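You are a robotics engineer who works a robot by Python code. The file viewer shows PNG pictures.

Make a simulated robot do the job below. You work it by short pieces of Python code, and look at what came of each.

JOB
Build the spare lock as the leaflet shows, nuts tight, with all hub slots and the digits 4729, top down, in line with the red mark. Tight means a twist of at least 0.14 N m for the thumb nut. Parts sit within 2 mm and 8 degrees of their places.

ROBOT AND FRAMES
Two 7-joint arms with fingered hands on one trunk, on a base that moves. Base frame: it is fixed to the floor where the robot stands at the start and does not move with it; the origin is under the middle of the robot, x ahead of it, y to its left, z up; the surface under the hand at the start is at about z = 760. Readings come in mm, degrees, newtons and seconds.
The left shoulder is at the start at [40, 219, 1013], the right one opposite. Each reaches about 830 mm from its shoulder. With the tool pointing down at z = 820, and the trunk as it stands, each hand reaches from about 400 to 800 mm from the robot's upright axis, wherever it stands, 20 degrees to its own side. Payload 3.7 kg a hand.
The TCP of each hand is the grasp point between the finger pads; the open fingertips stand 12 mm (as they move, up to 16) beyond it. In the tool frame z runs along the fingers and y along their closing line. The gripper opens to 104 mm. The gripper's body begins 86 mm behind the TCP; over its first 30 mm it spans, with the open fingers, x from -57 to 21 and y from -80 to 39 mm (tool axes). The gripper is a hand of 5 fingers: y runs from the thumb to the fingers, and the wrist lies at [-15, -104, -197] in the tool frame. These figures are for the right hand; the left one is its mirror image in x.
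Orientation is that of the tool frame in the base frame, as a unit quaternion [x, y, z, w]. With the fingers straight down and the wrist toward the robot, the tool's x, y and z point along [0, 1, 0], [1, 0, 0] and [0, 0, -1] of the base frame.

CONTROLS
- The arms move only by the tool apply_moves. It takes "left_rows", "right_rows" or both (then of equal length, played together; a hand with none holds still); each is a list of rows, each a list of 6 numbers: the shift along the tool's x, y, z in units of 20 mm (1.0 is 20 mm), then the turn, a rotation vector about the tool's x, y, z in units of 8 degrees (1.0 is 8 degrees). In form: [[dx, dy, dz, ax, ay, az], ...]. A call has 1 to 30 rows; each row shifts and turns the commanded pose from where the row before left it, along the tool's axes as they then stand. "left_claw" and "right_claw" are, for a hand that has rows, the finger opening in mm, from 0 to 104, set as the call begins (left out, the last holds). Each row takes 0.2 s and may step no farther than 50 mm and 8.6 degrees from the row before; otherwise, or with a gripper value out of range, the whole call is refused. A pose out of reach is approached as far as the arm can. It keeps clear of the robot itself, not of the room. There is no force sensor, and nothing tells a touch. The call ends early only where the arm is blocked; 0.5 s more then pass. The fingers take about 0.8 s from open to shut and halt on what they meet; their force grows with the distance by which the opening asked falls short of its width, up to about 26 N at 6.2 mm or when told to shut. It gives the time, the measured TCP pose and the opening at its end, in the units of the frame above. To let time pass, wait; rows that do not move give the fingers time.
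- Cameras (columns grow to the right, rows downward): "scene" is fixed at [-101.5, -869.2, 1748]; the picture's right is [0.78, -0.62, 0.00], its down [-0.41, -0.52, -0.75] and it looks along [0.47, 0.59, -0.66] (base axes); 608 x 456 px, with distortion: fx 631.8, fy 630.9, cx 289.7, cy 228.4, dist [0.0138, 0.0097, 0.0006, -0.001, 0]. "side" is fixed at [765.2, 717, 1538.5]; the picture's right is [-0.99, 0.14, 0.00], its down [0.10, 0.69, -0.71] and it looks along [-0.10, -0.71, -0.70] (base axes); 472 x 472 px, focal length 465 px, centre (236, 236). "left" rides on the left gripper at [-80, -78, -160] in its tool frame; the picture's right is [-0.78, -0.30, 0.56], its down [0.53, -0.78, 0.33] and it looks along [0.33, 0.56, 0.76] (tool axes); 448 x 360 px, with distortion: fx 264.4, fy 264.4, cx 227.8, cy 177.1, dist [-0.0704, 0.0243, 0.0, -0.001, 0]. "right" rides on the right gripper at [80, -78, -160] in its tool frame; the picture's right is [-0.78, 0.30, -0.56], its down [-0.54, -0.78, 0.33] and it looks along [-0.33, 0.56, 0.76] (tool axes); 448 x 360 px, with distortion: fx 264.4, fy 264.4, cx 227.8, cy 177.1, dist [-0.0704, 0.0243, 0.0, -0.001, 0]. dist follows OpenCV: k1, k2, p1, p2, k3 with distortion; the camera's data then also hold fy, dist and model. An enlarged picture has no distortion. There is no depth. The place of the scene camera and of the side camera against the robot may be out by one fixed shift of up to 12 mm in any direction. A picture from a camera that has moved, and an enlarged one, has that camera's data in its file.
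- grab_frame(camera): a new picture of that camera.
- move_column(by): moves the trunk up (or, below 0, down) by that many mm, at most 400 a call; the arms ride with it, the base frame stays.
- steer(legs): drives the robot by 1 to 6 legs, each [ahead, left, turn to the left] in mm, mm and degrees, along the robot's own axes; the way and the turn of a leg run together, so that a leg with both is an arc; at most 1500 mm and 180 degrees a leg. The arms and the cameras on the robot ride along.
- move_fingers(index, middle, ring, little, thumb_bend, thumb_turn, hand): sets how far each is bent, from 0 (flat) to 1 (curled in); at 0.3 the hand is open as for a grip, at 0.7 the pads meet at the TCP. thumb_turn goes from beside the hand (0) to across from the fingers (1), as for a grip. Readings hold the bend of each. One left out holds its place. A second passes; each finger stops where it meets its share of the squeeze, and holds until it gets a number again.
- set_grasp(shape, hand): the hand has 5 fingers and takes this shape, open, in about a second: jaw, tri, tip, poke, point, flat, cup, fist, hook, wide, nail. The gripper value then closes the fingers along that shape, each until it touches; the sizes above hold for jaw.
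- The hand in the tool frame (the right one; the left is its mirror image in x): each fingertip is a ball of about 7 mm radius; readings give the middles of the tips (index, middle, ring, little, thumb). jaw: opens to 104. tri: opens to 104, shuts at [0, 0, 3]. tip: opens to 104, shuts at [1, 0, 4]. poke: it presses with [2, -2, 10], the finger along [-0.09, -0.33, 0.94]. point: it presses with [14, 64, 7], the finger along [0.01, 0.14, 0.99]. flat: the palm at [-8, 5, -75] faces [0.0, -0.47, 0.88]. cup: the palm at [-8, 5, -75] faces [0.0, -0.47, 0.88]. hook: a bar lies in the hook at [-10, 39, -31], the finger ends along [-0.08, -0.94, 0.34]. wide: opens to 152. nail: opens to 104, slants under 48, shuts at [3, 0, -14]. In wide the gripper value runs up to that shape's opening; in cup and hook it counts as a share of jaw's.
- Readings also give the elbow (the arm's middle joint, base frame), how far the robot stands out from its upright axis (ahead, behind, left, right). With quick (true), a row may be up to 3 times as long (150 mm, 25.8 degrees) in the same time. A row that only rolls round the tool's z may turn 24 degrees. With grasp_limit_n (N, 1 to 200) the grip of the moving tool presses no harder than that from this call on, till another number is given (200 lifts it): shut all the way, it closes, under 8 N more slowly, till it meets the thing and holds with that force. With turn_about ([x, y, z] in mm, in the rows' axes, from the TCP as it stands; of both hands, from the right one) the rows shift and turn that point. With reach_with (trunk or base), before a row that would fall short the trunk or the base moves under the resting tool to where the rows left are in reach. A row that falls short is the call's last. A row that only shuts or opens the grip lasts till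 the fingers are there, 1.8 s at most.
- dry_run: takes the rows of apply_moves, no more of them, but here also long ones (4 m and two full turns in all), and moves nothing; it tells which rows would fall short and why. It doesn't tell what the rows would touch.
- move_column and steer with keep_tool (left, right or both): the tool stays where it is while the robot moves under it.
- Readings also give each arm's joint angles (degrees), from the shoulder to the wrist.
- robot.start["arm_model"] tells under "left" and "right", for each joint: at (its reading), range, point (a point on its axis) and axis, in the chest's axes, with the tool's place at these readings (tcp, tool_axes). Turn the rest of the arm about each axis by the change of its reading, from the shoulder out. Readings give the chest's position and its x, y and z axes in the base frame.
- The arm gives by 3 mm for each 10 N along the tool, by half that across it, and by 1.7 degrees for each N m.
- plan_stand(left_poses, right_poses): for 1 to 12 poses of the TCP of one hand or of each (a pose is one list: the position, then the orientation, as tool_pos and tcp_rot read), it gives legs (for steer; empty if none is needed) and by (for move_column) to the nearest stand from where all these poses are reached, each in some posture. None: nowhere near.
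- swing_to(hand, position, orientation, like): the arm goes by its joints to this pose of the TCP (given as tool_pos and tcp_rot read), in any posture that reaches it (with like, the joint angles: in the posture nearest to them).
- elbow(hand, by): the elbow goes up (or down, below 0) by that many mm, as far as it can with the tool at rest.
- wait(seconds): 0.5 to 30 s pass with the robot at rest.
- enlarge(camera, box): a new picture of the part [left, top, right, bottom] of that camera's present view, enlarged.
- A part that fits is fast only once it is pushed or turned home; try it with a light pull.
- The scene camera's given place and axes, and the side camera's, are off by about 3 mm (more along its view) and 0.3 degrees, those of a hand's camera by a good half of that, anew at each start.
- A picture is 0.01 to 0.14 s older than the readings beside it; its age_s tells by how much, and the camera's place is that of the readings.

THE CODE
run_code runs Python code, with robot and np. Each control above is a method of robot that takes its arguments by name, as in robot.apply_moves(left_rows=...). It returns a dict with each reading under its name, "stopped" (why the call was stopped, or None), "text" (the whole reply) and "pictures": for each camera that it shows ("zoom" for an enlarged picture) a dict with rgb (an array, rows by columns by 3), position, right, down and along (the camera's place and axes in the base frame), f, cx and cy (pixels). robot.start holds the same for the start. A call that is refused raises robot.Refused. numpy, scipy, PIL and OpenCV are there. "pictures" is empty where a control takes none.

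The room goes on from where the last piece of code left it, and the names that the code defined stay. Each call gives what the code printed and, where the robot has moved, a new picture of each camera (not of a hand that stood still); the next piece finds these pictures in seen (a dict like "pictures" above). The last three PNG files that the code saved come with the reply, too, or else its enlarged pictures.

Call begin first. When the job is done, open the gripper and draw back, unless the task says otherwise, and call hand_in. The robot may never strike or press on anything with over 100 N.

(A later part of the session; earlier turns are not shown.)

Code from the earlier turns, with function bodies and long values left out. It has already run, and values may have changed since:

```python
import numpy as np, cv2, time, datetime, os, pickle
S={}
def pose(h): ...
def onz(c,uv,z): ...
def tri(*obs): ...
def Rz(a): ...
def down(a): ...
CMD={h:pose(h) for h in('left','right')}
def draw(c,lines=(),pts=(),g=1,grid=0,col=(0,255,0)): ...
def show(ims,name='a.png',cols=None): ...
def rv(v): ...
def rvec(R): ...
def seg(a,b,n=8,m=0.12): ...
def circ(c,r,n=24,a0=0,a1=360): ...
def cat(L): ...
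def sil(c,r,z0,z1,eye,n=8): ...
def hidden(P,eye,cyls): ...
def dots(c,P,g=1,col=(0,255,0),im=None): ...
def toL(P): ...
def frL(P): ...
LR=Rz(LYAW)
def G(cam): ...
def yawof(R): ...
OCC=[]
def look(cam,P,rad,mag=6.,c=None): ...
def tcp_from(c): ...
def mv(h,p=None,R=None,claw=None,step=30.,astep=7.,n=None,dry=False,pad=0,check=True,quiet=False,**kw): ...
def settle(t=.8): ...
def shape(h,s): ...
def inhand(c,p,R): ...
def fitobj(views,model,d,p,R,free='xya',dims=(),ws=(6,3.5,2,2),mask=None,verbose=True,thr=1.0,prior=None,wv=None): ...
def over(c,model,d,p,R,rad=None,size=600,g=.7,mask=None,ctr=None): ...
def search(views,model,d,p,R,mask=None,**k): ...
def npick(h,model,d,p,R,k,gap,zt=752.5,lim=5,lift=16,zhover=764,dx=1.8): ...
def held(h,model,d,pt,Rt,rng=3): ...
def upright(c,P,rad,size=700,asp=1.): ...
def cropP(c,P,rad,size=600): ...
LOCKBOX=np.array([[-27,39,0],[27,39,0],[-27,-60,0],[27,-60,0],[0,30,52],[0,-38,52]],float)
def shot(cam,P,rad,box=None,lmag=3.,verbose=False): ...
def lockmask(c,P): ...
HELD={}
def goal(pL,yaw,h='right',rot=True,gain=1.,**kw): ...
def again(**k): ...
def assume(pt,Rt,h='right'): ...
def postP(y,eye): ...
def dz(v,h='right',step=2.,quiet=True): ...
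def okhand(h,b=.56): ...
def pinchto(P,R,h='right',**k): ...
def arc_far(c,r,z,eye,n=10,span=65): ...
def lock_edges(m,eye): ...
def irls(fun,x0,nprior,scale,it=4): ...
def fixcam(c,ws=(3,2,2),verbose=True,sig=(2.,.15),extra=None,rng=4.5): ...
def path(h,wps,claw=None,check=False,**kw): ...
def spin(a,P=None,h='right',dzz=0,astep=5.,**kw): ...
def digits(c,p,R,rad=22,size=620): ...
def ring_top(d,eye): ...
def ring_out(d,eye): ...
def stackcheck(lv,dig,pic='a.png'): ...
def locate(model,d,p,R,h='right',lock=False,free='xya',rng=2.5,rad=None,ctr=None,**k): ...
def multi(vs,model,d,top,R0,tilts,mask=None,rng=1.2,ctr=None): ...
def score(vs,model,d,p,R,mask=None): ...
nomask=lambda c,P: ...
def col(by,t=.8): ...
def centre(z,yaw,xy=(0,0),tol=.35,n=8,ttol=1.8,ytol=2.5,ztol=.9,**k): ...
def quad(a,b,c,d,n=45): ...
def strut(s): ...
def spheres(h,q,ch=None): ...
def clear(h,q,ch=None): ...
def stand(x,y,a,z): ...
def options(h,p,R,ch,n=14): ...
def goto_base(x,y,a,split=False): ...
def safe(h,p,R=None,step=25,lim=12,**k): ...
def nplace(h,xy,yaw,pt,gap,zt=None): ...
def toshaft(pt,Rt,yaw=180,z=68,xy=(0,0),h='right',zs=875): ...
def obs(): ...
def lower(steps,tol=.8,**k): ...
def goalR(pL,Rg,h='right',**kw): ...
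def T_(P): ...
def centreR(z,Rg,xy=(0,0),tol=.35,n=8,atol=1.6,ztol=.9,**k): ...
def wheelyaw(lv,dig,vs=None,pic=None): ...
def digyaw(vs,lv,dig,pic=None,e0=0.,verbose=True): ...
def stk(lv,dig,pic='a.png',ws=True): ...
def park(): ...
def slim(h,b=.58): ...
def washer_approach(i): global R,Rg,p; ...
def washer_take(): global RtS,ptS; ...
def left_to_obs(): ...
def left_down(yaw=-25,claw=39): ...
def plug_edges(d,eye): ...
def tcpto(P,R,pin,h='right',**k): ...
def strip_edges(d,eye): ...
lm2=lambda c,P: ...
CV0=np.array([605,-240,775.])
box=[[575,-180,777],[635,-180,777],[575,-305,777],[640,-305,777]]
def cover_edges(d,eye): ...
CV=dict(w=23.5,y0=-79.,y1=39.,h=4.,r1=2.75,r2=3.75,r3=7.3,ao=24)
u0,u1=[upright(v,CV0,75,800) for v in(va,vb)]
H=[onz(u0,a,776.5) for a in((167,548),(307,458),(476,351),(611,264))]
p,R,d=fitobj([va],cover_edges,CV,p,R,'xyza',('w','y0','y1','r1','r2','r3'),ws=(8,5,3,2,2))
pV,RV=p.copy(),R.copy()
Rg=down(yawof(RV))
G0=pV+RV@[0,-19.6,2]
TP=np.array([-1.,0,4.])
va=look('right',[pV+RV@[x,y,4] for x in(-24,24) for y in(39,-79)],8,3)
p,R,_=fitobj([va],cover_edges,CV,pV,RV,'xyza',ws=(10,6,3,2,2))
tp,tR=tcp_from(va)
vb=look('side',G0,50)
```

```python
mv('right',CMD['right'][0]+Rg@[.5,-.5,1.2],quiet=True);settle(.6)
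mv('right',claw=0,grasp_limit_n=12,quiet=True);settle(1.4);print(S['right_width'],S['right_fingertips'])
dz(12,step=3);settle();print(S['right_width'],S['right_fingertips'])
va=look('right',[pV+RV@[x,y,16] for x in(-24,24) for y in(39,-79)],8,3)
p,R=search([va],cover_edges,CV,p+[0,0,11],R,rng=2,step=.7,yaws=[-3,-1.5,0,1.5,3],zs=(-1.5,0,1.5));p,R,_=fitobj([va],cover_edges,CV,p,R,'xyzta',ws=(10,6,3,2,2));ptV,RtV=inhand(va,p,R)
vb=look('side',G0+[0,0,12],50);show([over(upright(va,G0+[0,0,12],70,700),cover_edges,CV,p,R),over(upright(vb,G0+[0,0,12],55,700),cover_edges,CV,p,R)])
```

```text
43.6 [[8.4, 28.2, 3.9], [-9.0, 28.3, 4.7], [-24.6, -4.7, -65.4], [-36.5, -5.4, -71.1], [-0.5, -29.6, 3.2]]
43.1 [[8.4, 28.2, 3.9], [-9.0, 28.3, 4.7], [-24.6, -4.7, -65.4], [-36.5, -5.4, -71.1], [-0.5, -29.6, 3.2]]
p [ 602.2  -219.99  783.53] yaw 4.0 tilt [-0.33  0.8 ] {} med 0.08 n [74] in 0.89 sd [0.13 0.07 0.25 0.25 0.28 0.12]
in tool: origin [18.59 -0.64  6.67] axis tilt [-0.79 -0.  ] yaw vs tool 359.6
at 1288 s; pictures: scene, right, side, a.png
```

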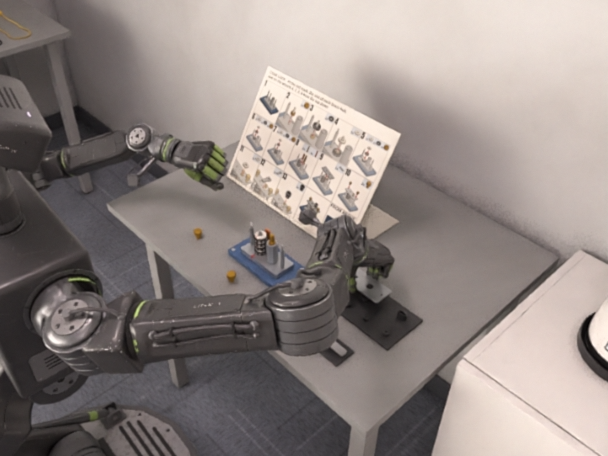

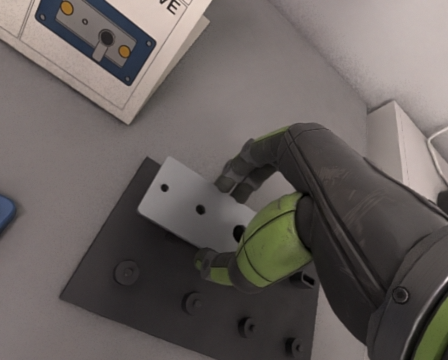

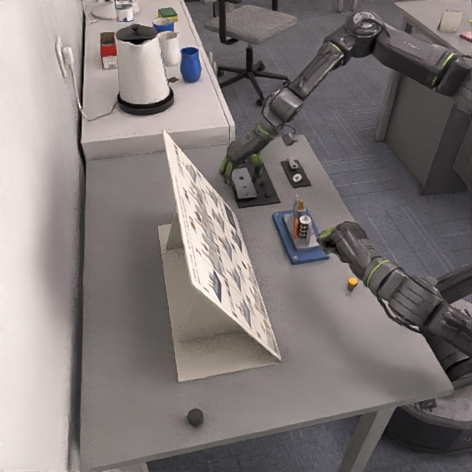

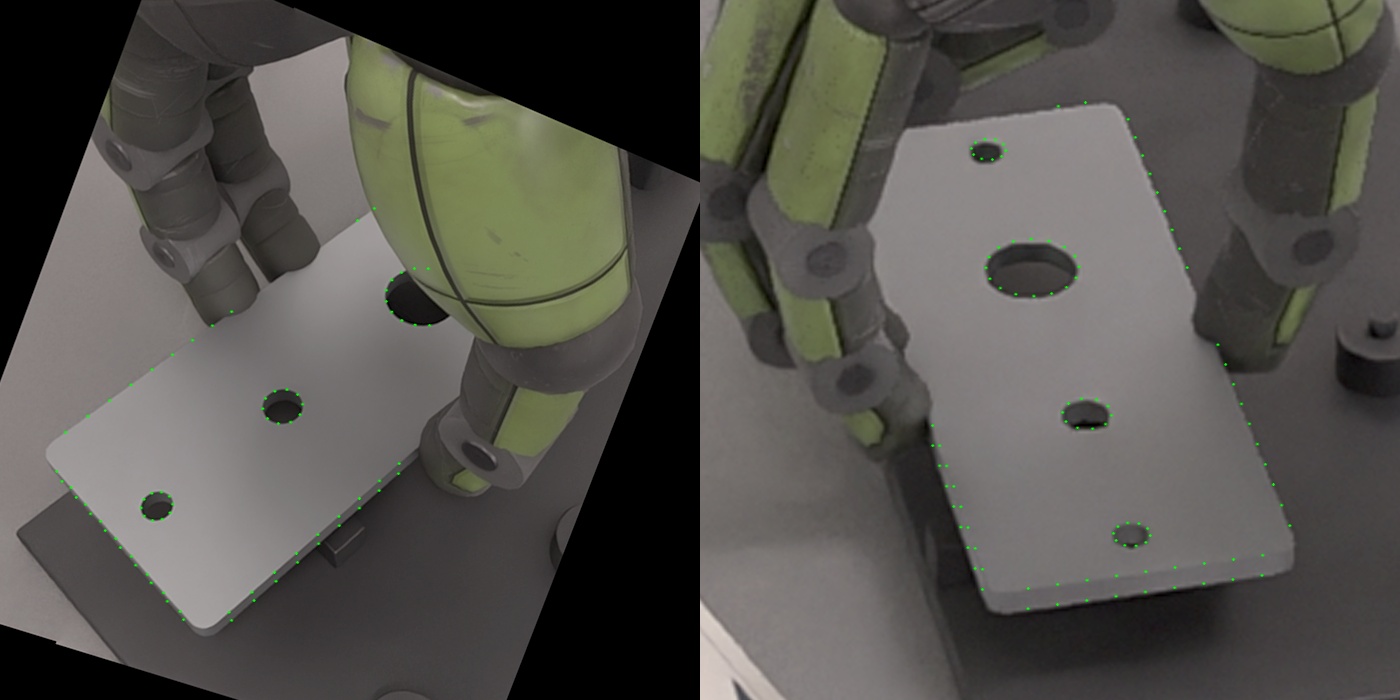

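```python
def boxhid(P,eye,lo,hi):
    D=eye-P;D=np.where(abs(D)<1e-9,1e-9,D);t0=(np.array(lo)-P)/D;t1=(np.array(hi)-P)/D
    a=np.maximum(np.minimum(t0,t1).max(1),0);b=np.maximum(t0,t1).min(1);return b>a+1e-4
COVZ=[80.]
EXTRA=lambda P,eye:~boxhid(P,eye,[-26,-81,COVZ[0]-2],[26,41,COVZ[0]+6])
def shotbox(cam,pts,mag):
    c0=G(cam);cl=look(cam,frL(np.vstack([LOCKBOX,pts,[[-35,55,-11],[35,55,-11],[-35,-95,-11]]])),4,mag,c0);return fixcam(cl,verbose=True)
def mcover(pt=None,Rt=None,guess=None,srch=False,pic='a.png',free='xyzta'):
    if guess is None:
        pt=HELD['pt'] if pt is None else pt;Rt=HELD['Rt'] if Rt is None else Rt;tp,tR=pose('right');p=tp+tR@pt;R=tR@Rt
    else:p,R=guess
    COVZ[0]=toL(p)[2];pts=np.array([[x,y,COVZ[0]+2] for x in(-24,24) for y in(39,-79)])
    vs=[shotbox('right',pts,4),shotbox('left',pts,5)];tp,tR=tcp_from(vs[0])
    if guess is None:p=tp+tR@pt;R=tR@Rt
    if srch:p,R=search(vs,cover_edges,CV,p,R,rng=2.1,step=.7,yaws=[-1.5,0,1.5],zs=(-1.4,0,1.4),mask=lockmask)
    p,R,_=fitobj(vs,cover_edges,CV,p,R,free,ws=(8,5,3,2,2),mask=lockmask,verbose=True)
    RL=LR.T@R;pt=tR.T@(p-tp);Rt=tR.T@R
    print('holes',toL(p+R@[0,30,0])-[0,30,0],toL(p+R@[0,-70,0])-[0,-70,0],'yaw %.2f'%yawof(RL),'tilt',RL[:2,2]*57.3,'| tool',pt,'| tcp-cmd',tp-CMD['right'][0])
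    HELD.update(p=p,R=R,pt=pt,Rt=Rt,vs=vs,model=cover_edges,d=CV,tp=tp,tR=tR)
    if pic:show([dots(u,v['fixP'],col=(255,255,0),im=over(u,cover_edges,CV,p,R,mask=lockmask)) for v in vs for u in[upright(v,frL([0,-15,45]),70,800)]],pic)
    return p,R
mv('right',CMD['right'][0]+[-15,-10,50],step=12,quiet=True)
toshaft(ptV,RtV,yaw=0,z=81,zs=895);obs();settle(1)
mcover(ptV,RtV,srch=True)
```

```text
right at [496.8 -45.7 871.4] err [-0.22  0.05  0.55] ang [0.1  0.22 0.21] w 41.6 q [ 120   26 -115  111   73  -63   87]
left at [508.8 107.3 882.3] err [-0.36 -1.02  0.28] ang [-0.05  0.07  0.2 ] w 0.0 q [ 37  50 -34 109 113 -35 -72]
right fix [-0.6  -0.16  0.44  0.   -0.07  0.02] n 114 med 0.18 in 0.95
left fix [-0.18  0.63 -0.57 -0.09 -0.22  0.07] n 271 med 0.29 in 0.72
p [493.75 -27.8  867.28] yaw 2.1 tilt [ 0.69 -0.24] {} med 0.35 n [62, 39] in 0.69 sd [0.05 0.04 0.04 0.06 0.12 0.09]
holes [-0.07 -0.57 83.99] [-3.78 -0.5  83.52] yaw -2.12 tilt [ 0.67 -0.29] | tool [18.98 -1.41  4.51] | tcp-cmd [-0.29 -0.92  0.65]
at 1297 s; pictures: scene, right, side, a.png
```

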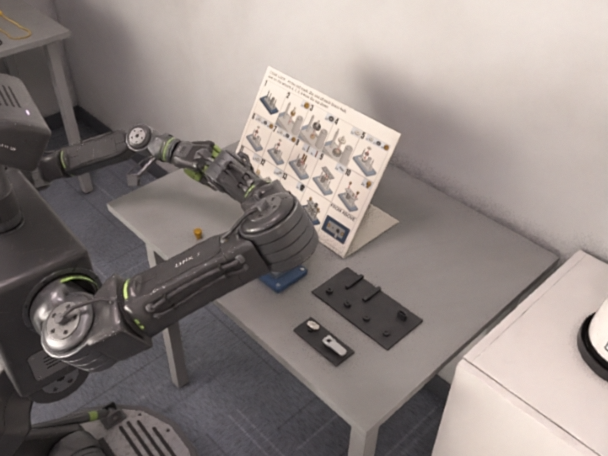

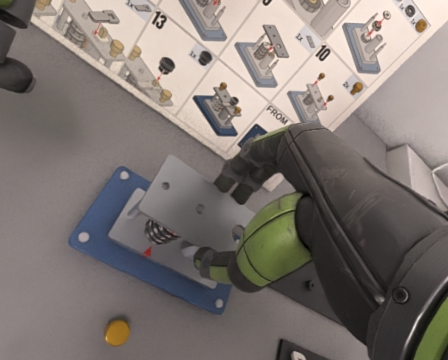

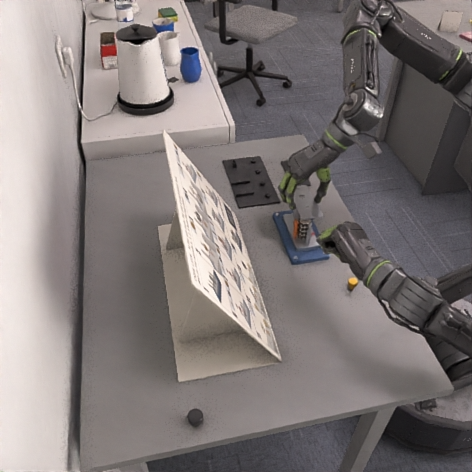

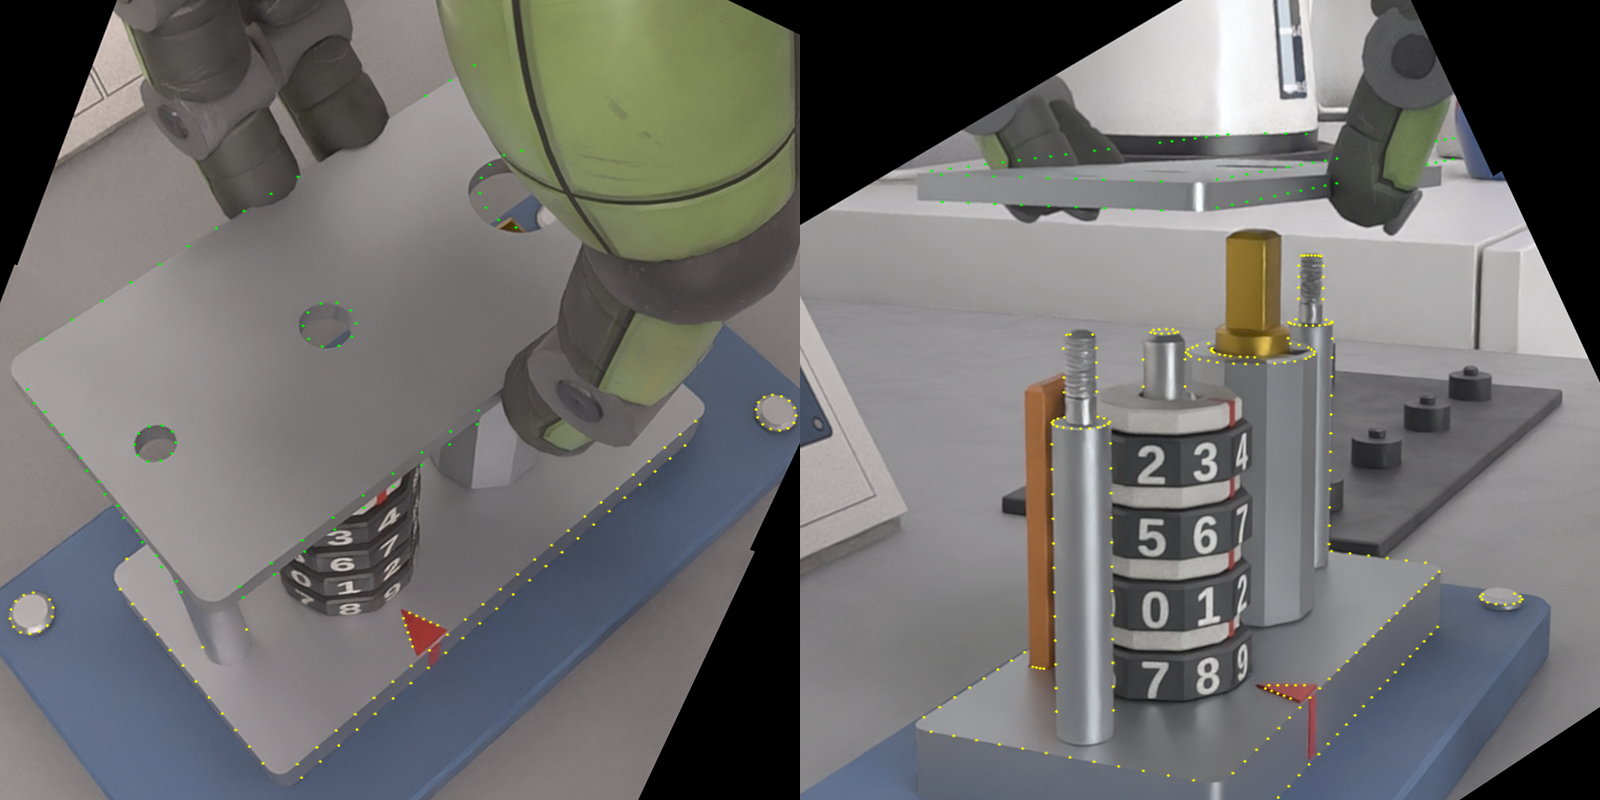

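```python
vs=HELD['vs'];p,R=HELD['p'],HELD['R'];out=[]
for a in(0,2,3,4,5):
  for yw in(0,2):
    R0=rv(LR[:,0]*a)@Rz(yw)@R;p0=p+R@[0,35,0]-R0@[0,35,0]
    p1,R1,_=fitobj(vs,cover_edges,CV,p0,R0,'xyzta',ws=(10,6,4,2,2),mask=lockmask,verbose=False);out.append((score(vs,cover_edges,CV,p1,R1,lockmask),p1,R1))
out.sort(key=lambda o:-o[0]);print([round(o[0],2) for o in out]);_,p,R=out[0]
RL=LR.T@R;print(toL(p+R@[0,30,0]),toL(p+R@[0,-70,0]),yawof(RL),RL[:2,2]*57.3,S['right_fingertips'])
tp,tR=HELD['tp'],HELD['tR'];HELD.update(p=p,R=R,pt=tR.T@(p-tp),Rt=tR.T@R);print(HELD['pt'])
show([over(upright(v,frL([0,-15,70]),60,800),cover_edges,CV,p,R,mask=lockmask) for v in vs])
```

```text
[np.float64(0.89), np.float64(0.88), np.float64(0.88), np.float64(0.88), np.float64(0.88), np.float64(0.88), np.float64(0.43), np.float64(0.41), np.float64(0.41), np.float64(0.4)]
[ 0.12 29.49 83.56] [ -0.42 -70.37  78.36] -0.29809853987730245 [ 0.34 -2.98] [[8.7, 28.1, 4.3], [-8.4, 27.7, 5.2], [-24.6, -4.7, -65.4], [-36.5, -5.4, -71.1], [1.8, -28.6, 2.2]]
[19.02 -0.26  6.35]
at 1297 s; pictures: a.png
```

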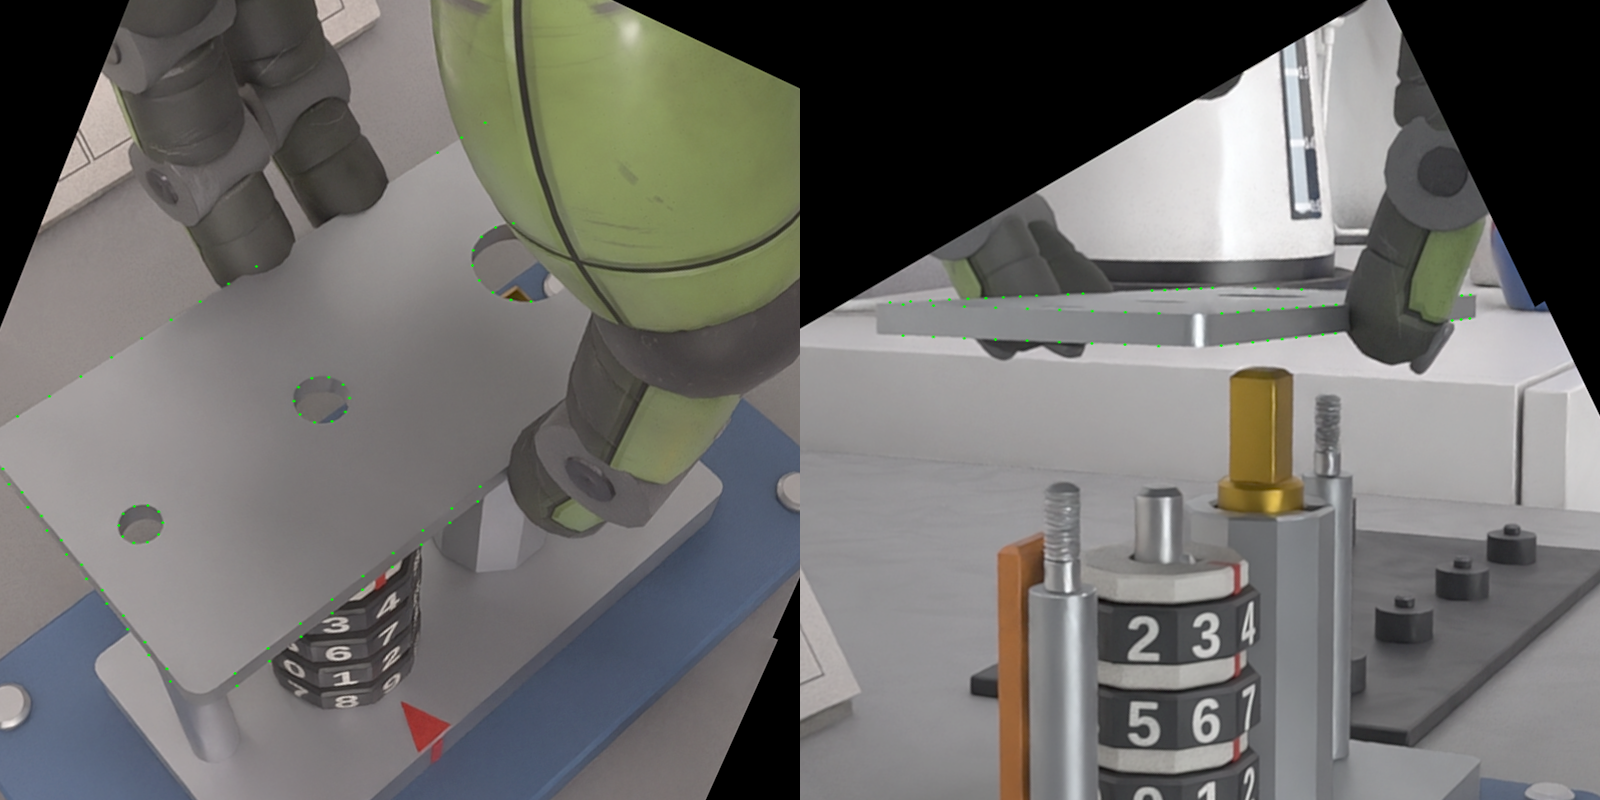

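```python
goal([0,0,79],0,step=2,quiet=True);settle();mcover(pic=None)
def cerr():
    p,R=HELD['p'],HELD['R'];a=toL(p+R@[0,30,0])-[0,30,0];b=toL(p+R@[0,-70,0])-[0,-70,0];return a,b,max(np.linalg.norm(a[:2]),np.linalg.norm(b[:2]))
if cerr()[2]<1.5:
    goal([0,0,66],0,step=2,quiet=True);settle();mcover(pic=None)
    for i in range(7):
        a,b,e=cerr()
        if e<.42 and abs(a[2]-b[2])<1.3 and min(a[2],b[2])>64.2:break
        o=toL(HELD['p']);Rg=rv(.7*rvec(LR@HELD['R'].T))@HELD['R'];goalR([o[0]*.35,o[1]*.35,65.8],Rg,step=2,quiet=True);settle();mcover(pic=None)
    print(cerr())
show([over(upright(v,frL([0,-15,62]),60,800),cover_edges,CV,HELD['p'],HELD['R'],mask=lockmask) for v in HELD['vs']])
```

```text
right fix [-0.99 -0.5  -0.44 -0.01 -0.05  0.05] n 120 med 0.16 in 0.95
left fix [-0.22  0.65 -0.58 -0.14 -0.25  0.06] n 264 med 0.25 in 0.76
p [494.59 -27.68 861.73] yaw 4.9 tilt [-0.64  0.12] {} med 0.22 n [74, 58] in 0.98 sd [0.03 0.02 0.03 0.04 0.07 0.05]
holes [-0.71 -0.49 78.2 ] [ 0.5  -0.48 78.51] yaw 0.69 tilt [-0.63  0.17] | tool [18.66 -0.61  6.45] | tcp-cmd [-0.4  -1.02  0.1 ]
right fix [-0.6   0.4  -0.09 -0.09 -0.02  0.09] n 110 med 0.14 in 0.96
left fix [-0.12  0.5  -0.65 -0.13 -0.21  0.05] n 230 med 0.27 in 0.81
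p [495.22 -27.34 849.18] yaw 3.6 tilt [-0.06  0.78] {} med 0.18 n [74, 57] in 0.95 sd [0.03 0.02 0.03 0.04 0.06 0.05]
holes [ 0.61 -0.2  65.33] [-0.37 -0.18 66.7 ] yaw -0.56 tilt [-0.    0.79] | tool [18.92 -0.17  6.98] | tcp-cmd [-0.43 -1.46  0.36]
right fix [-0.75 -0.31 -1.44  0.08 -0.05 -0.01] n 111 med 0.21 in 0.96
left fix [-0.15  0.53 -0.66 -0.12 -0.23  0.05] n 229 med 0.30 in 0.80
p [494.4  -26.48 848.94] yaw 4.1 tilt [0.12 0.15] {} med 0.12 n [72, 60] in 0.96 sd [0.03 0.02 0.02 0.03 0.05 0.05]
holes [-0.41  0.73 65.44] [-0.53  0.73 65.68] yaw -0.07 tilt [0.13 0.14] | tool [18.93 -0.2   6.94] | tcp-cmd [-0.98 -0.73 -0.01]
right fix [-0.63  0.21  0.01  0.01 -0.1  -0.09] n 113 med 0.15 in 0.94
left fix [-0.23  0.67 -0.58 -0.13 -0.25  0.08] n 221 med 0.25 in 0.77
p [495.61 -27.31 848.46] yaw 4.1 tilt [0.06 0.17] {} med 0.17 n [74, 61] in 0.98 sd [0.03 0.02 0.03 0.04 0.06 0.05]
holes [ 0.75 -0.18 64.94] [ 0.61 -0.18 65.22] yaw -0.08 tilt [0.08 0.16] | tool [18.88 -0.12  7.08] | tcp-cmd [-0.16 -1.06 -0.64]
right fix [-0.93 -0.    0.57 -0.01 -0.08  0.01] n 110 med 0.18 in 0.97
left fix [-0.14  0.52 -0.66 -0.13 -0.22  0.05] n 228 med 0.26 in 0.80
p [493.9  -27.51 850.05] yaw 4.9 tilt [0.5  1.33] {} med 0.13 n [74, 59] in 0.96 sd [0.03 0.02 0.02 0.04 0.05 0.05]
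holes [-1.37 -0.27 65.94] [-0.19 -0.24 68.18] yaw 0.67 tilt [0.6  1.29] | tool [18.94 -0.76  6.85] | tcp-cmd [-0.8  -1.34  0.  ]
right fix [-0.81  0.83  0.23 -0.01 -0.05 -0.03] n 106 med 0.18 in 0.96
left fix [-0.21  0.59 -0.6  -0.13 -0.25  0.07] n 220 med 0.23 in 0.79
p [494.77 -27.11 849.3 ] yaw 4.1 tilt [0.37 0.35] {} med 0.15 n [75, 58] in 0.96 sd [0.03 0.02 0.02 0.04 0.06 0.05]
holes [-0.06  0.07 65.7 ] [-0.25  0.07 66.26] yaw -0.11 tilt [0.39 0.32] | tool [19.   -0.67  6.82] | tcp-cmd [-0.64 -1.24  0.  ]
(array([-0.06,  0.07, 65.7 ]), array([-0.25,  0.07, 66.26]), np.float64(0.26241109482256086))
at 1306 s; pictures: scene, right, side, a.png
```

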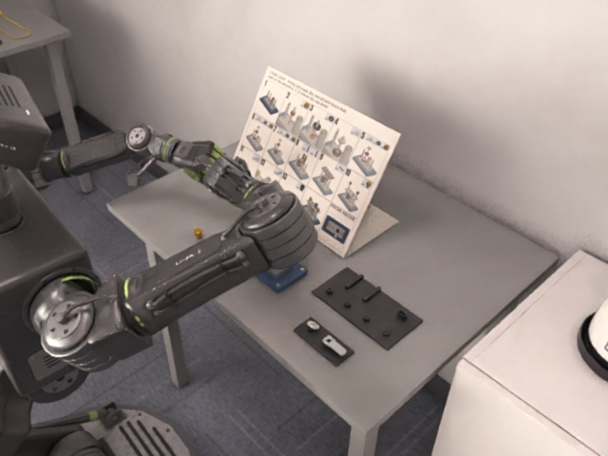

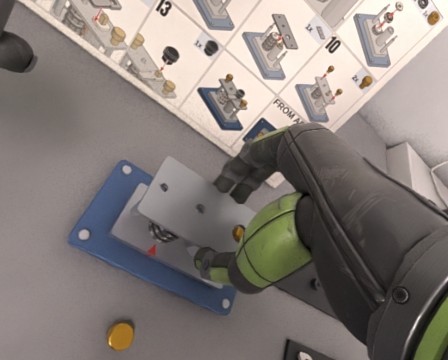

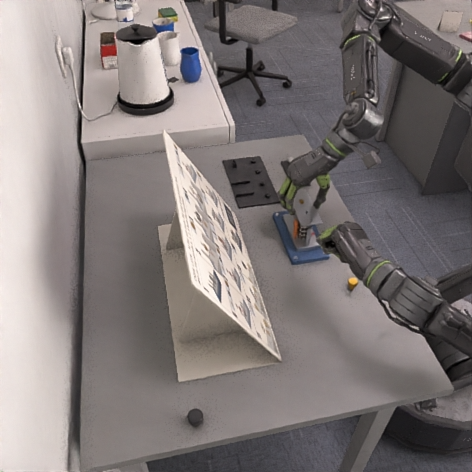

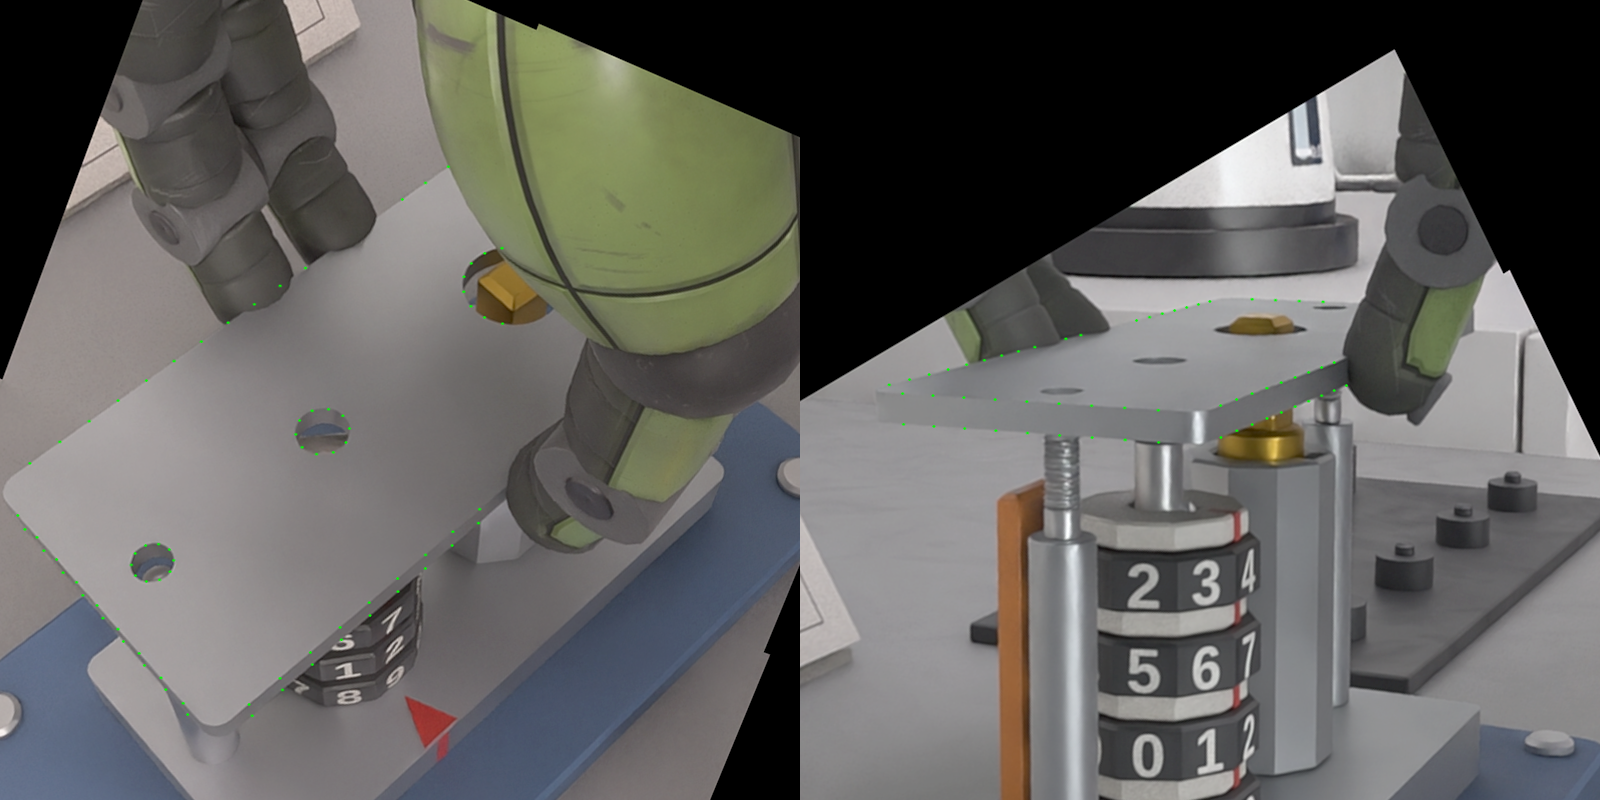

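```python
def shotbox(cam,pts,mag):
    c0=G(cam);cl=look(cam,frL(np.vstack([LOCKBOX,pts,[[-35,55,-11],[35,55,-11],[-35,-95,-11]]])),4,mag,c0);return fixcam(cl,verbose=False)
for s in(3.5,3,3.5,3.5):
    pt0=HELD['pt'].copy();col(-s);mcover(pic=None);a,b,e=cerr()
    if abs(a[2]-b[2])>2 or np.linalg.norm(HELD['pt']-pt0)>1.:print('SHIFT');break
show([over(upright(v,frL([0,-15,55]),60,800),cover_edges,CV,HELD['p'],HELD['R'],mask=lockmask) for v in HELD['vs']])
```

```text
col -3.5 chest [4.5, 2.6, 1015.0]
p [494.47 -26.68 845.86] yaw 4.1 tilt [0.44 0.22] {} med 0.13 n [73, 56] in 0.97 sd [0.03 0.02 0.02 0.04 0.06 0.05]
holes [-0.35  0.52 62.32] [-0.47  0.52 62.65] yaw -0.07 tilt [0.45 0.18] | tool [18.95 -0.66  6.79] | tcp-cmd [-0.94 -0.77  0.01]
col -3 chest [4.5, 2.6, 1015.0]
p [494.93 -26.58 842.72] yaw 3.7 tilt [0.21 0.35] {} med 0.13 n [75, 56] in 0.93 sd [0.03 0.02 0.03 0.05 0.05 0.05]
holes [ 0.35  0.59 59.11] [-0.55  0.59 59.7 ] yaw -0.51 tilt [0.24 0.34] | tool [19.24 -0.66  6.78] | tcp-cmd [-0.47 -0.94 -0.11]
col -3.5 chest [5.5, 2.6, 1012.1]
p [494.63 -27.44 839.05] yaw 3.8 tilt [0.29 0.72] {} med 0.11 n [69, 51] in 0.96 sd [0.03 0.02 0.03 0.06 0.05 0.06]
holes [-0.09 -0.25 55.25] [-0.72 -0.24 56.48] yaw -0.36 tilt [0.34 0.7 ] | tool [19.26 -0.7   6.81] | tcp-cmd [-0.72 -1.82 -0.25]
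col -3.5 chest [4.0, 2.1, 1006.1]
p [494.28 -26.81 835.72] yaw 4.1 tilt [0.42 0.61] {} med 0.12 n [64, 47] in 1.00 sd [0.03 0.02 0.03 0.05 0.06 0.05]
holes [-0.56  0.41 51.99] [-0.64  0.41 52.99] yaw -0.05 tilt [0.46 0.57] | tool [19.28 -0.79  6.63] | tcp-cmd [-0.97 -1.21 -0.27]
at 1313 s; pictures: scene, right, left, side, a.png
```

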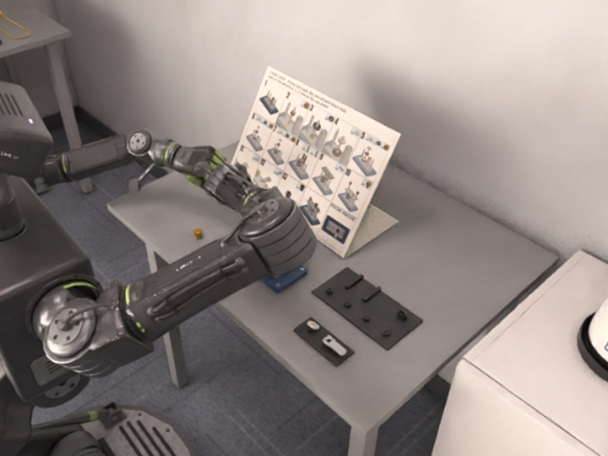

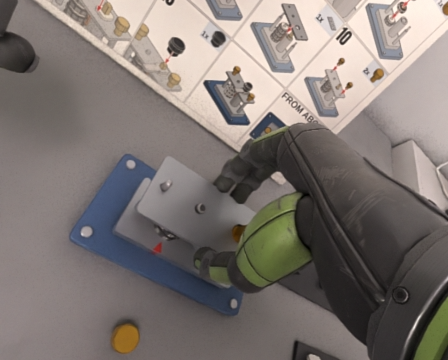

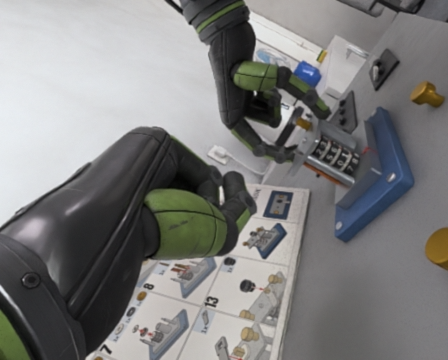

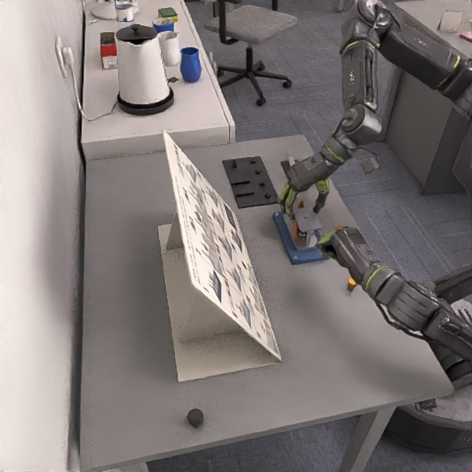

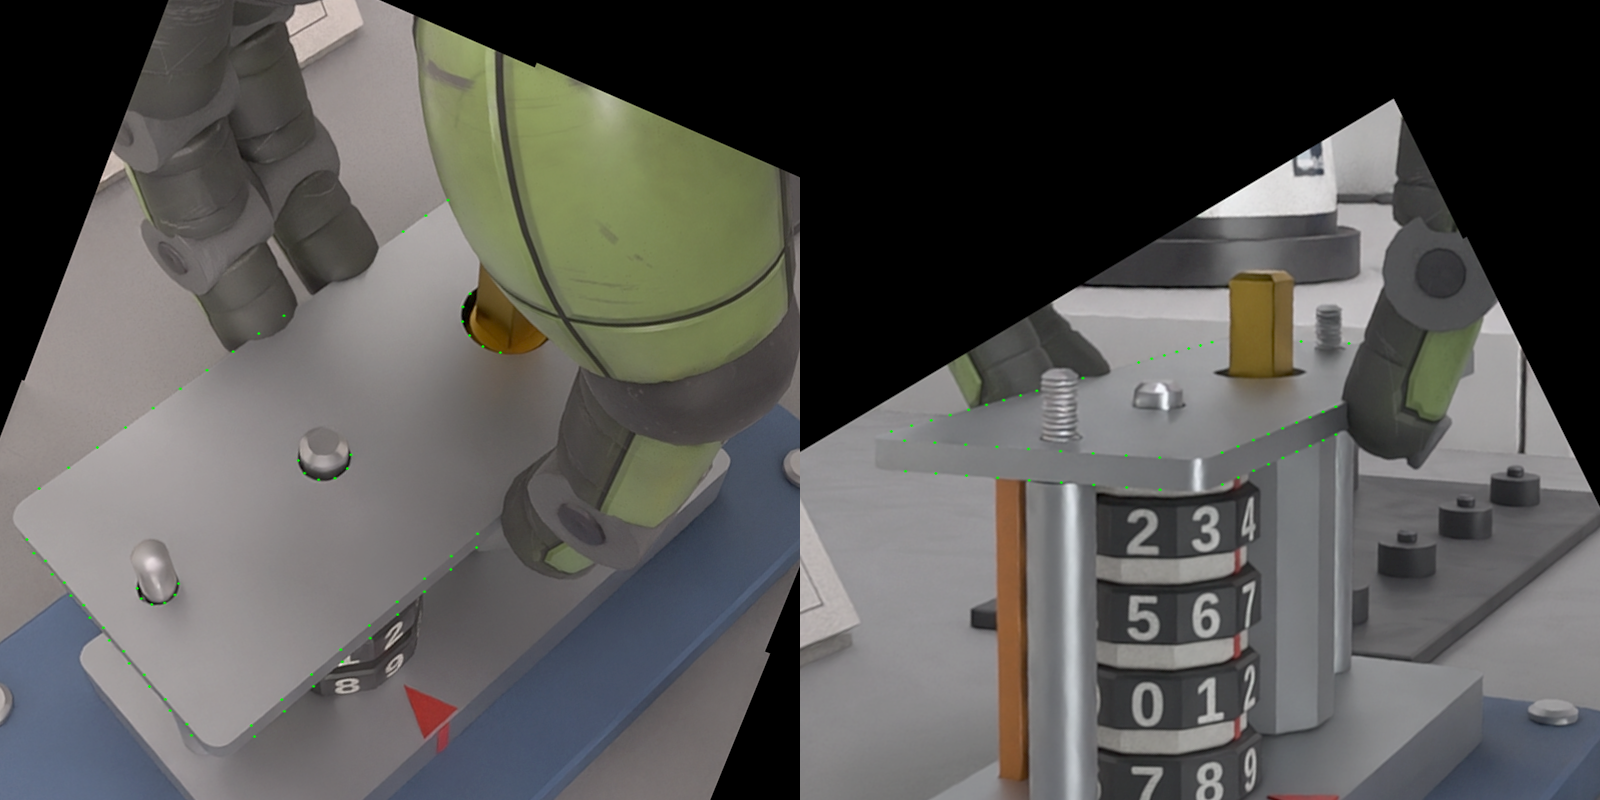

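```python
col(-2);mv('right',claw=60,grasp_limit_n=200,quiet=True);settle(1);col(1021-S['chest position'][2]);dz(20,step=6);settle()
mcover(guess=(frL([0,0,50.4]),LR))
for l in range(4):digyaw(HELD['vs'],l,[9,2,7,4][l])
```

```text
col -2 chest [3.9, 2.1, 1006.1]
col 14.899999999999977 chest [3.0, 2.1, 1015.4]
p [494.75 -27.32 834.07] yaw 4.2 tilt [-0.17 -0.01] {} med 0.12 n [80, 79] in 0.98 sd [0.02 0.03 0.03 0.03 0.05 0.04]
holes [-0.16 -0.13 50.63] [-0.16 -0.13 50.64] yaw -0.00 tilt [-0.17  0.01] | tool [18.29 -0.71 41.29] | tcp-cmd [-0.85 -0.47 -0.15]
wheel 0 digit 9 off 0.7 xy [ 0.05 -0.12] faces 4 res [ 0.05  0.02 -0.07  0.  ]
wheel 1 digit 2 off 0.8 xy [0. 0.] faces 1 res [-0.]
wheel 2 digit 7 off -1.0 xy [0.04 0.01] faces 2 res [ 0.08 -0.08]
wheel 3 digit 4 off -1.3 xy [0.01 0.  ] faces 2 res [ 0.03 -0.03]
at 1320 s; pictures: scene, right, left, side, a.png
```

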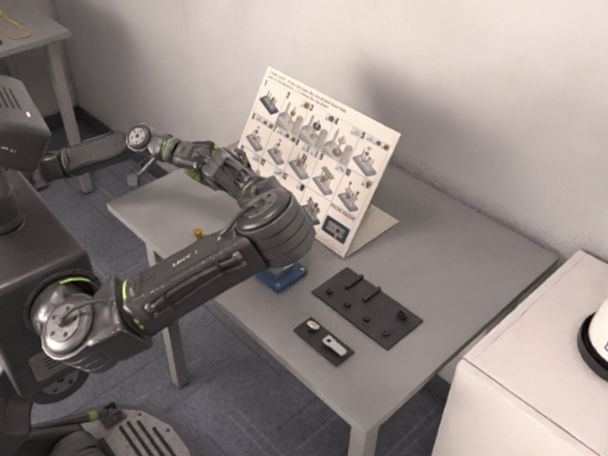

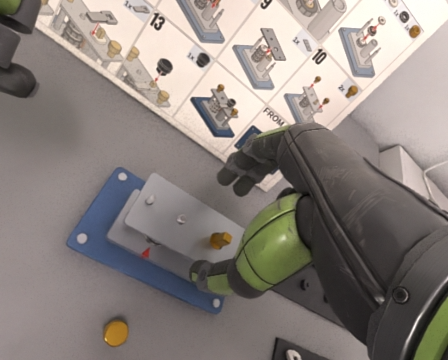

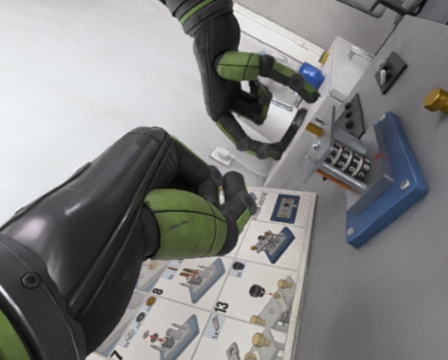

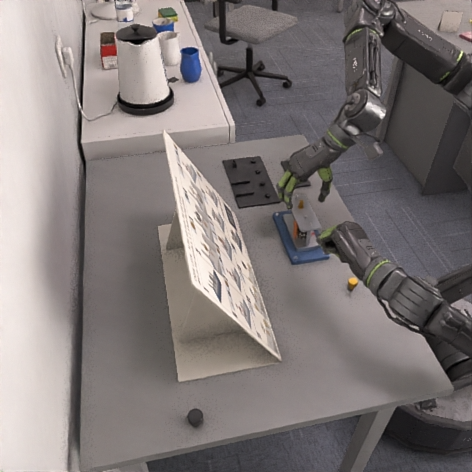

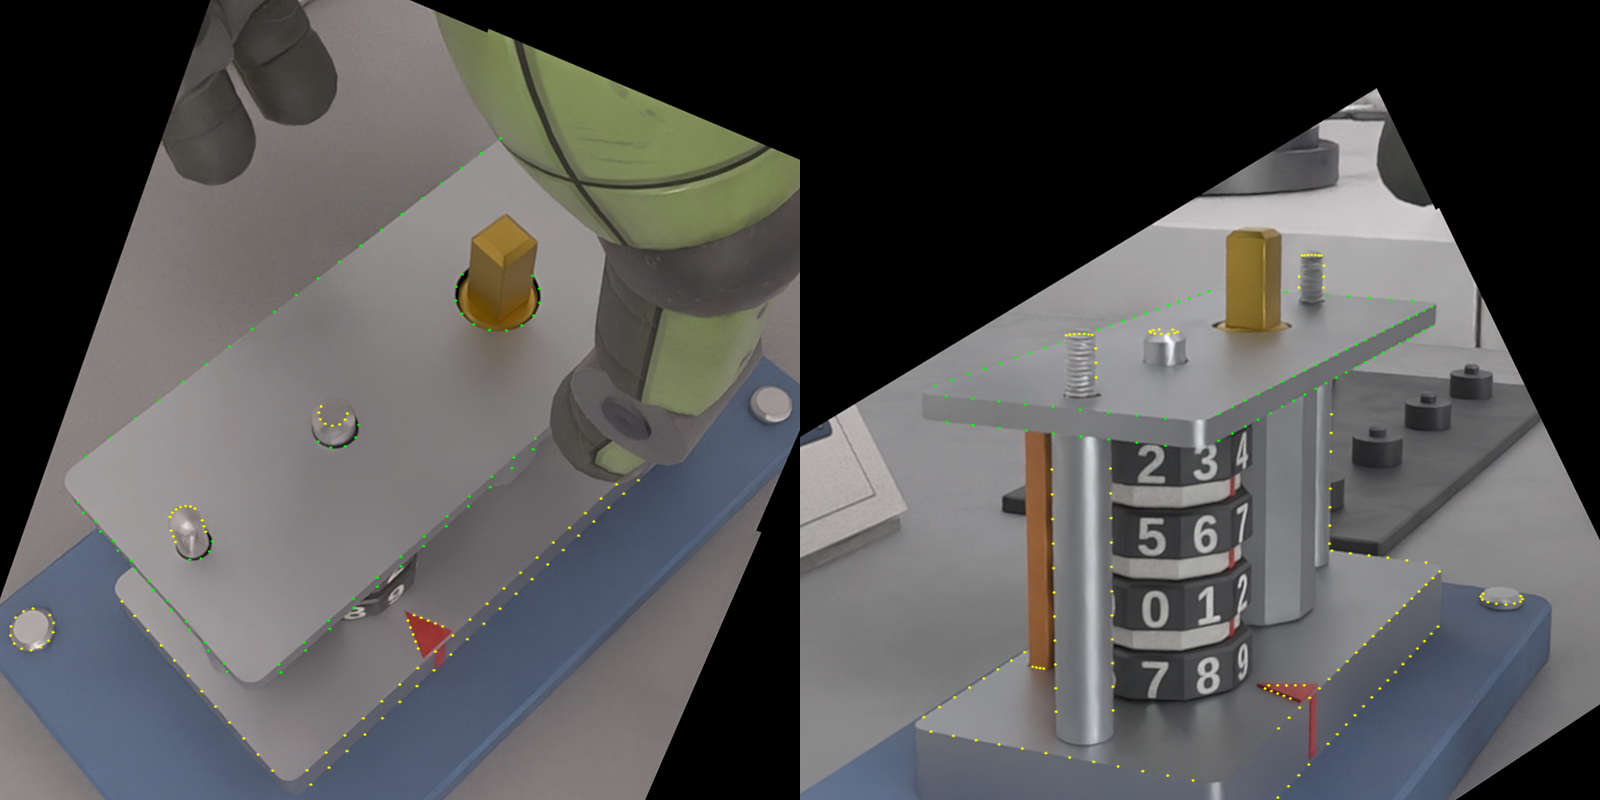

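```python
COVP=toL(HELD['p']);COVZ[0]=50.6
_le0=lock_edges
def lock_edges(m,eye):
    P,T,cy,v=_le0(m,eye);v=v&~boxhid(P+(eye-P)/np.linalg.norm(eye-P,axis=1)[:,None]*.3,eye,[-25,-80,49.6],[25,40,54.7])
    P2,T2,v2=cover_edges(CV,eye-COVP);return np.vstack([P,P2+COVP]),np.vstack([T,T2]),cy,np.r_[v,v2>.7]
EXTRA=None
_lm0=lockmask
def lockmask(c,P):
    eye=toL(c['position']);PL_=toL(P);d=eye-PL_;PL_=PL_+d/np.linalg.norm(d,axis=1)[:,None]*.5
    return _lm0(c,P)&~boxhid(PL_,eye,[-24,-79,50.6],[24,39,54.5])
mv('right',CMD['right'][0]*[1,1,0]+[0,0,890],step=12,quiet=True)
mv('right',[420,-40,890],down(45),quiet=True);mv('right',[412,-40,835],step=12);settle()
N1=np.array([405,-33,770.])
va=shot('right',N1,24,verbose=True);vc=shot('left',N1,24,verbose=True);vb=look('side',N1,24)
us=[upright(v,N1,24,620) for v in(va,vc,vb)]
show([draw(u,[],grid=50,g=.8) for u in us])
```

```text
right at [412.2 -40.9 834.3] err [ 0.2 -0.9 -0.7] ang [ 0.21 -0.09  0.08] w 59.8 q [ 115   39 -116  126   70  -44   53]
right fix [-1.8  -0.24 -0.01 -0.    0.01  0.01] n 45 med 0.19 in 0.86
left fix [-0.11  1.64 -0.04  0.03 -0.2   0.11] n 240 med 0.21 in 0.82
at 1325 s; pictures: scene, right, side, a.png
```

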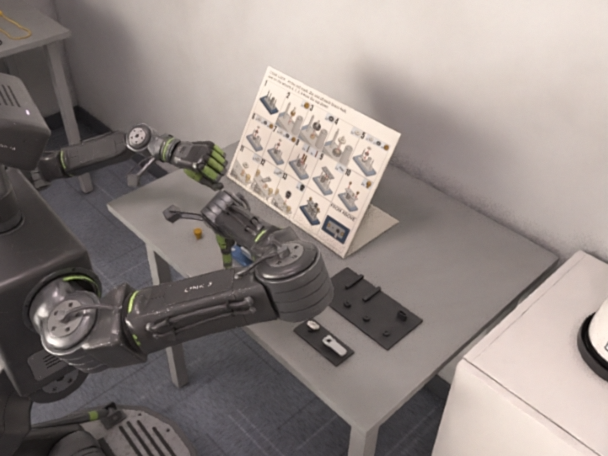

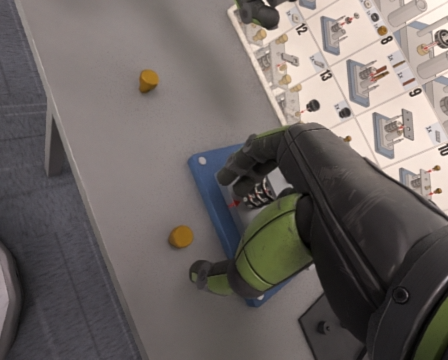

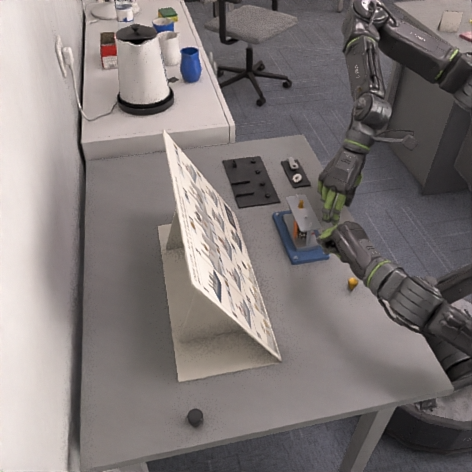

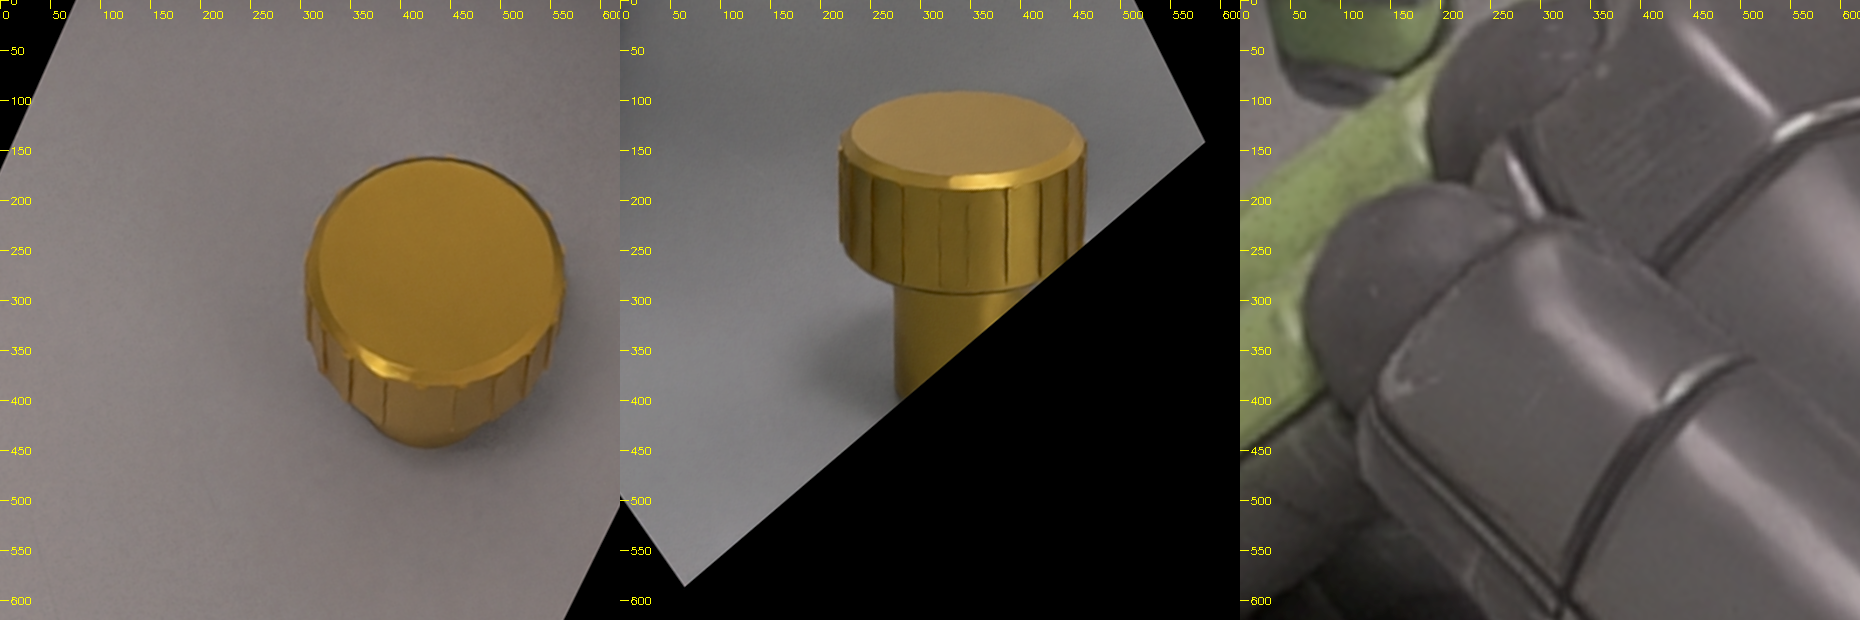

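```python
def nut_edges(d,eye):
    rh,rb,h,hb,c=d['rh'],d['rb'],d['h'],d['hb'],d.get('c',1.);L=[];V=[]
    def add(sg,v=1.):L.append(sg);V.append(np.broadcast_to(np.array(v,float),len(sg[0])))
    az=np.degrees(np.arctan2(eye[1],eye[0]));el=np.degrees(np.arctan2(eye[2]-h,np.linalg.norm(eye[:2])))
    add(sil([0,0],rh+d.get('rib',.15),hb+1.5,h-1.5,eye,5))
    add(circ([0,0,h],rh-c,24),1. if el<40 else .5) if el>4 else add(circ([0,0,h],rh-c,24),np.cos(np.radians(np.arange(24)*15-az))>0)
    add(circ([0,0,h-c],rh,12,az+110,az+250),1.*(el>47))
    add(circ([0,0,hb+(c*.6 if el>25 else c*.3)],rh-(.1 if el>25 else .4),12,az-70,az+70),1.)
    cy=[(0,0,rh+.3,hb,h)]
    sg=sil([0,0],rb,1,hb-1,eye,6);add(sg,~hidden(sg[0],eye,cy));sg=circ([0,0,.25],rb-.1,9,az-70,az+70);add(sg,~hidden(sg[0],eye,cy))
    P,T=cat(L);return P,T,np.concatenate(V)
NB=dict(rh=9.6,rb=5.4,h=22.,hb=12.,ao=10)
P0,e=tri((us[0],(435,262)),(us[1],(342,134)));print(P0,e)
p=np.r_[P0[:2],759.3];NB['h']=P0[2]-759.3;NB['hb']=NB['h']-10
p,R,d=fitobj([va,vc],nut_edges,NB,p,np.eye(3),'xyz',('rh','rb','h','hb'),ws=(10,7,4,2,2))
show([over(upright(v,p+[0,0,11],18,620),nut_edges,d,p,R) for v in(va,vc)])
```

```text
[404.45 -42.36 781.05] [0.12, 0.12]
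p [404.36 -42.46 758.62] yaw 0.0 tilt [0. 0.] {'rh': 9.64, 'rb': 5.41, 'h': 22.53, 'hb': 12.69} med 0.21 n [59, 47] in 0.91 sd [0.02 0.02 0.17 0.02 0.04 0.16 0.17]
at 1325 s; pictures: a.png
```

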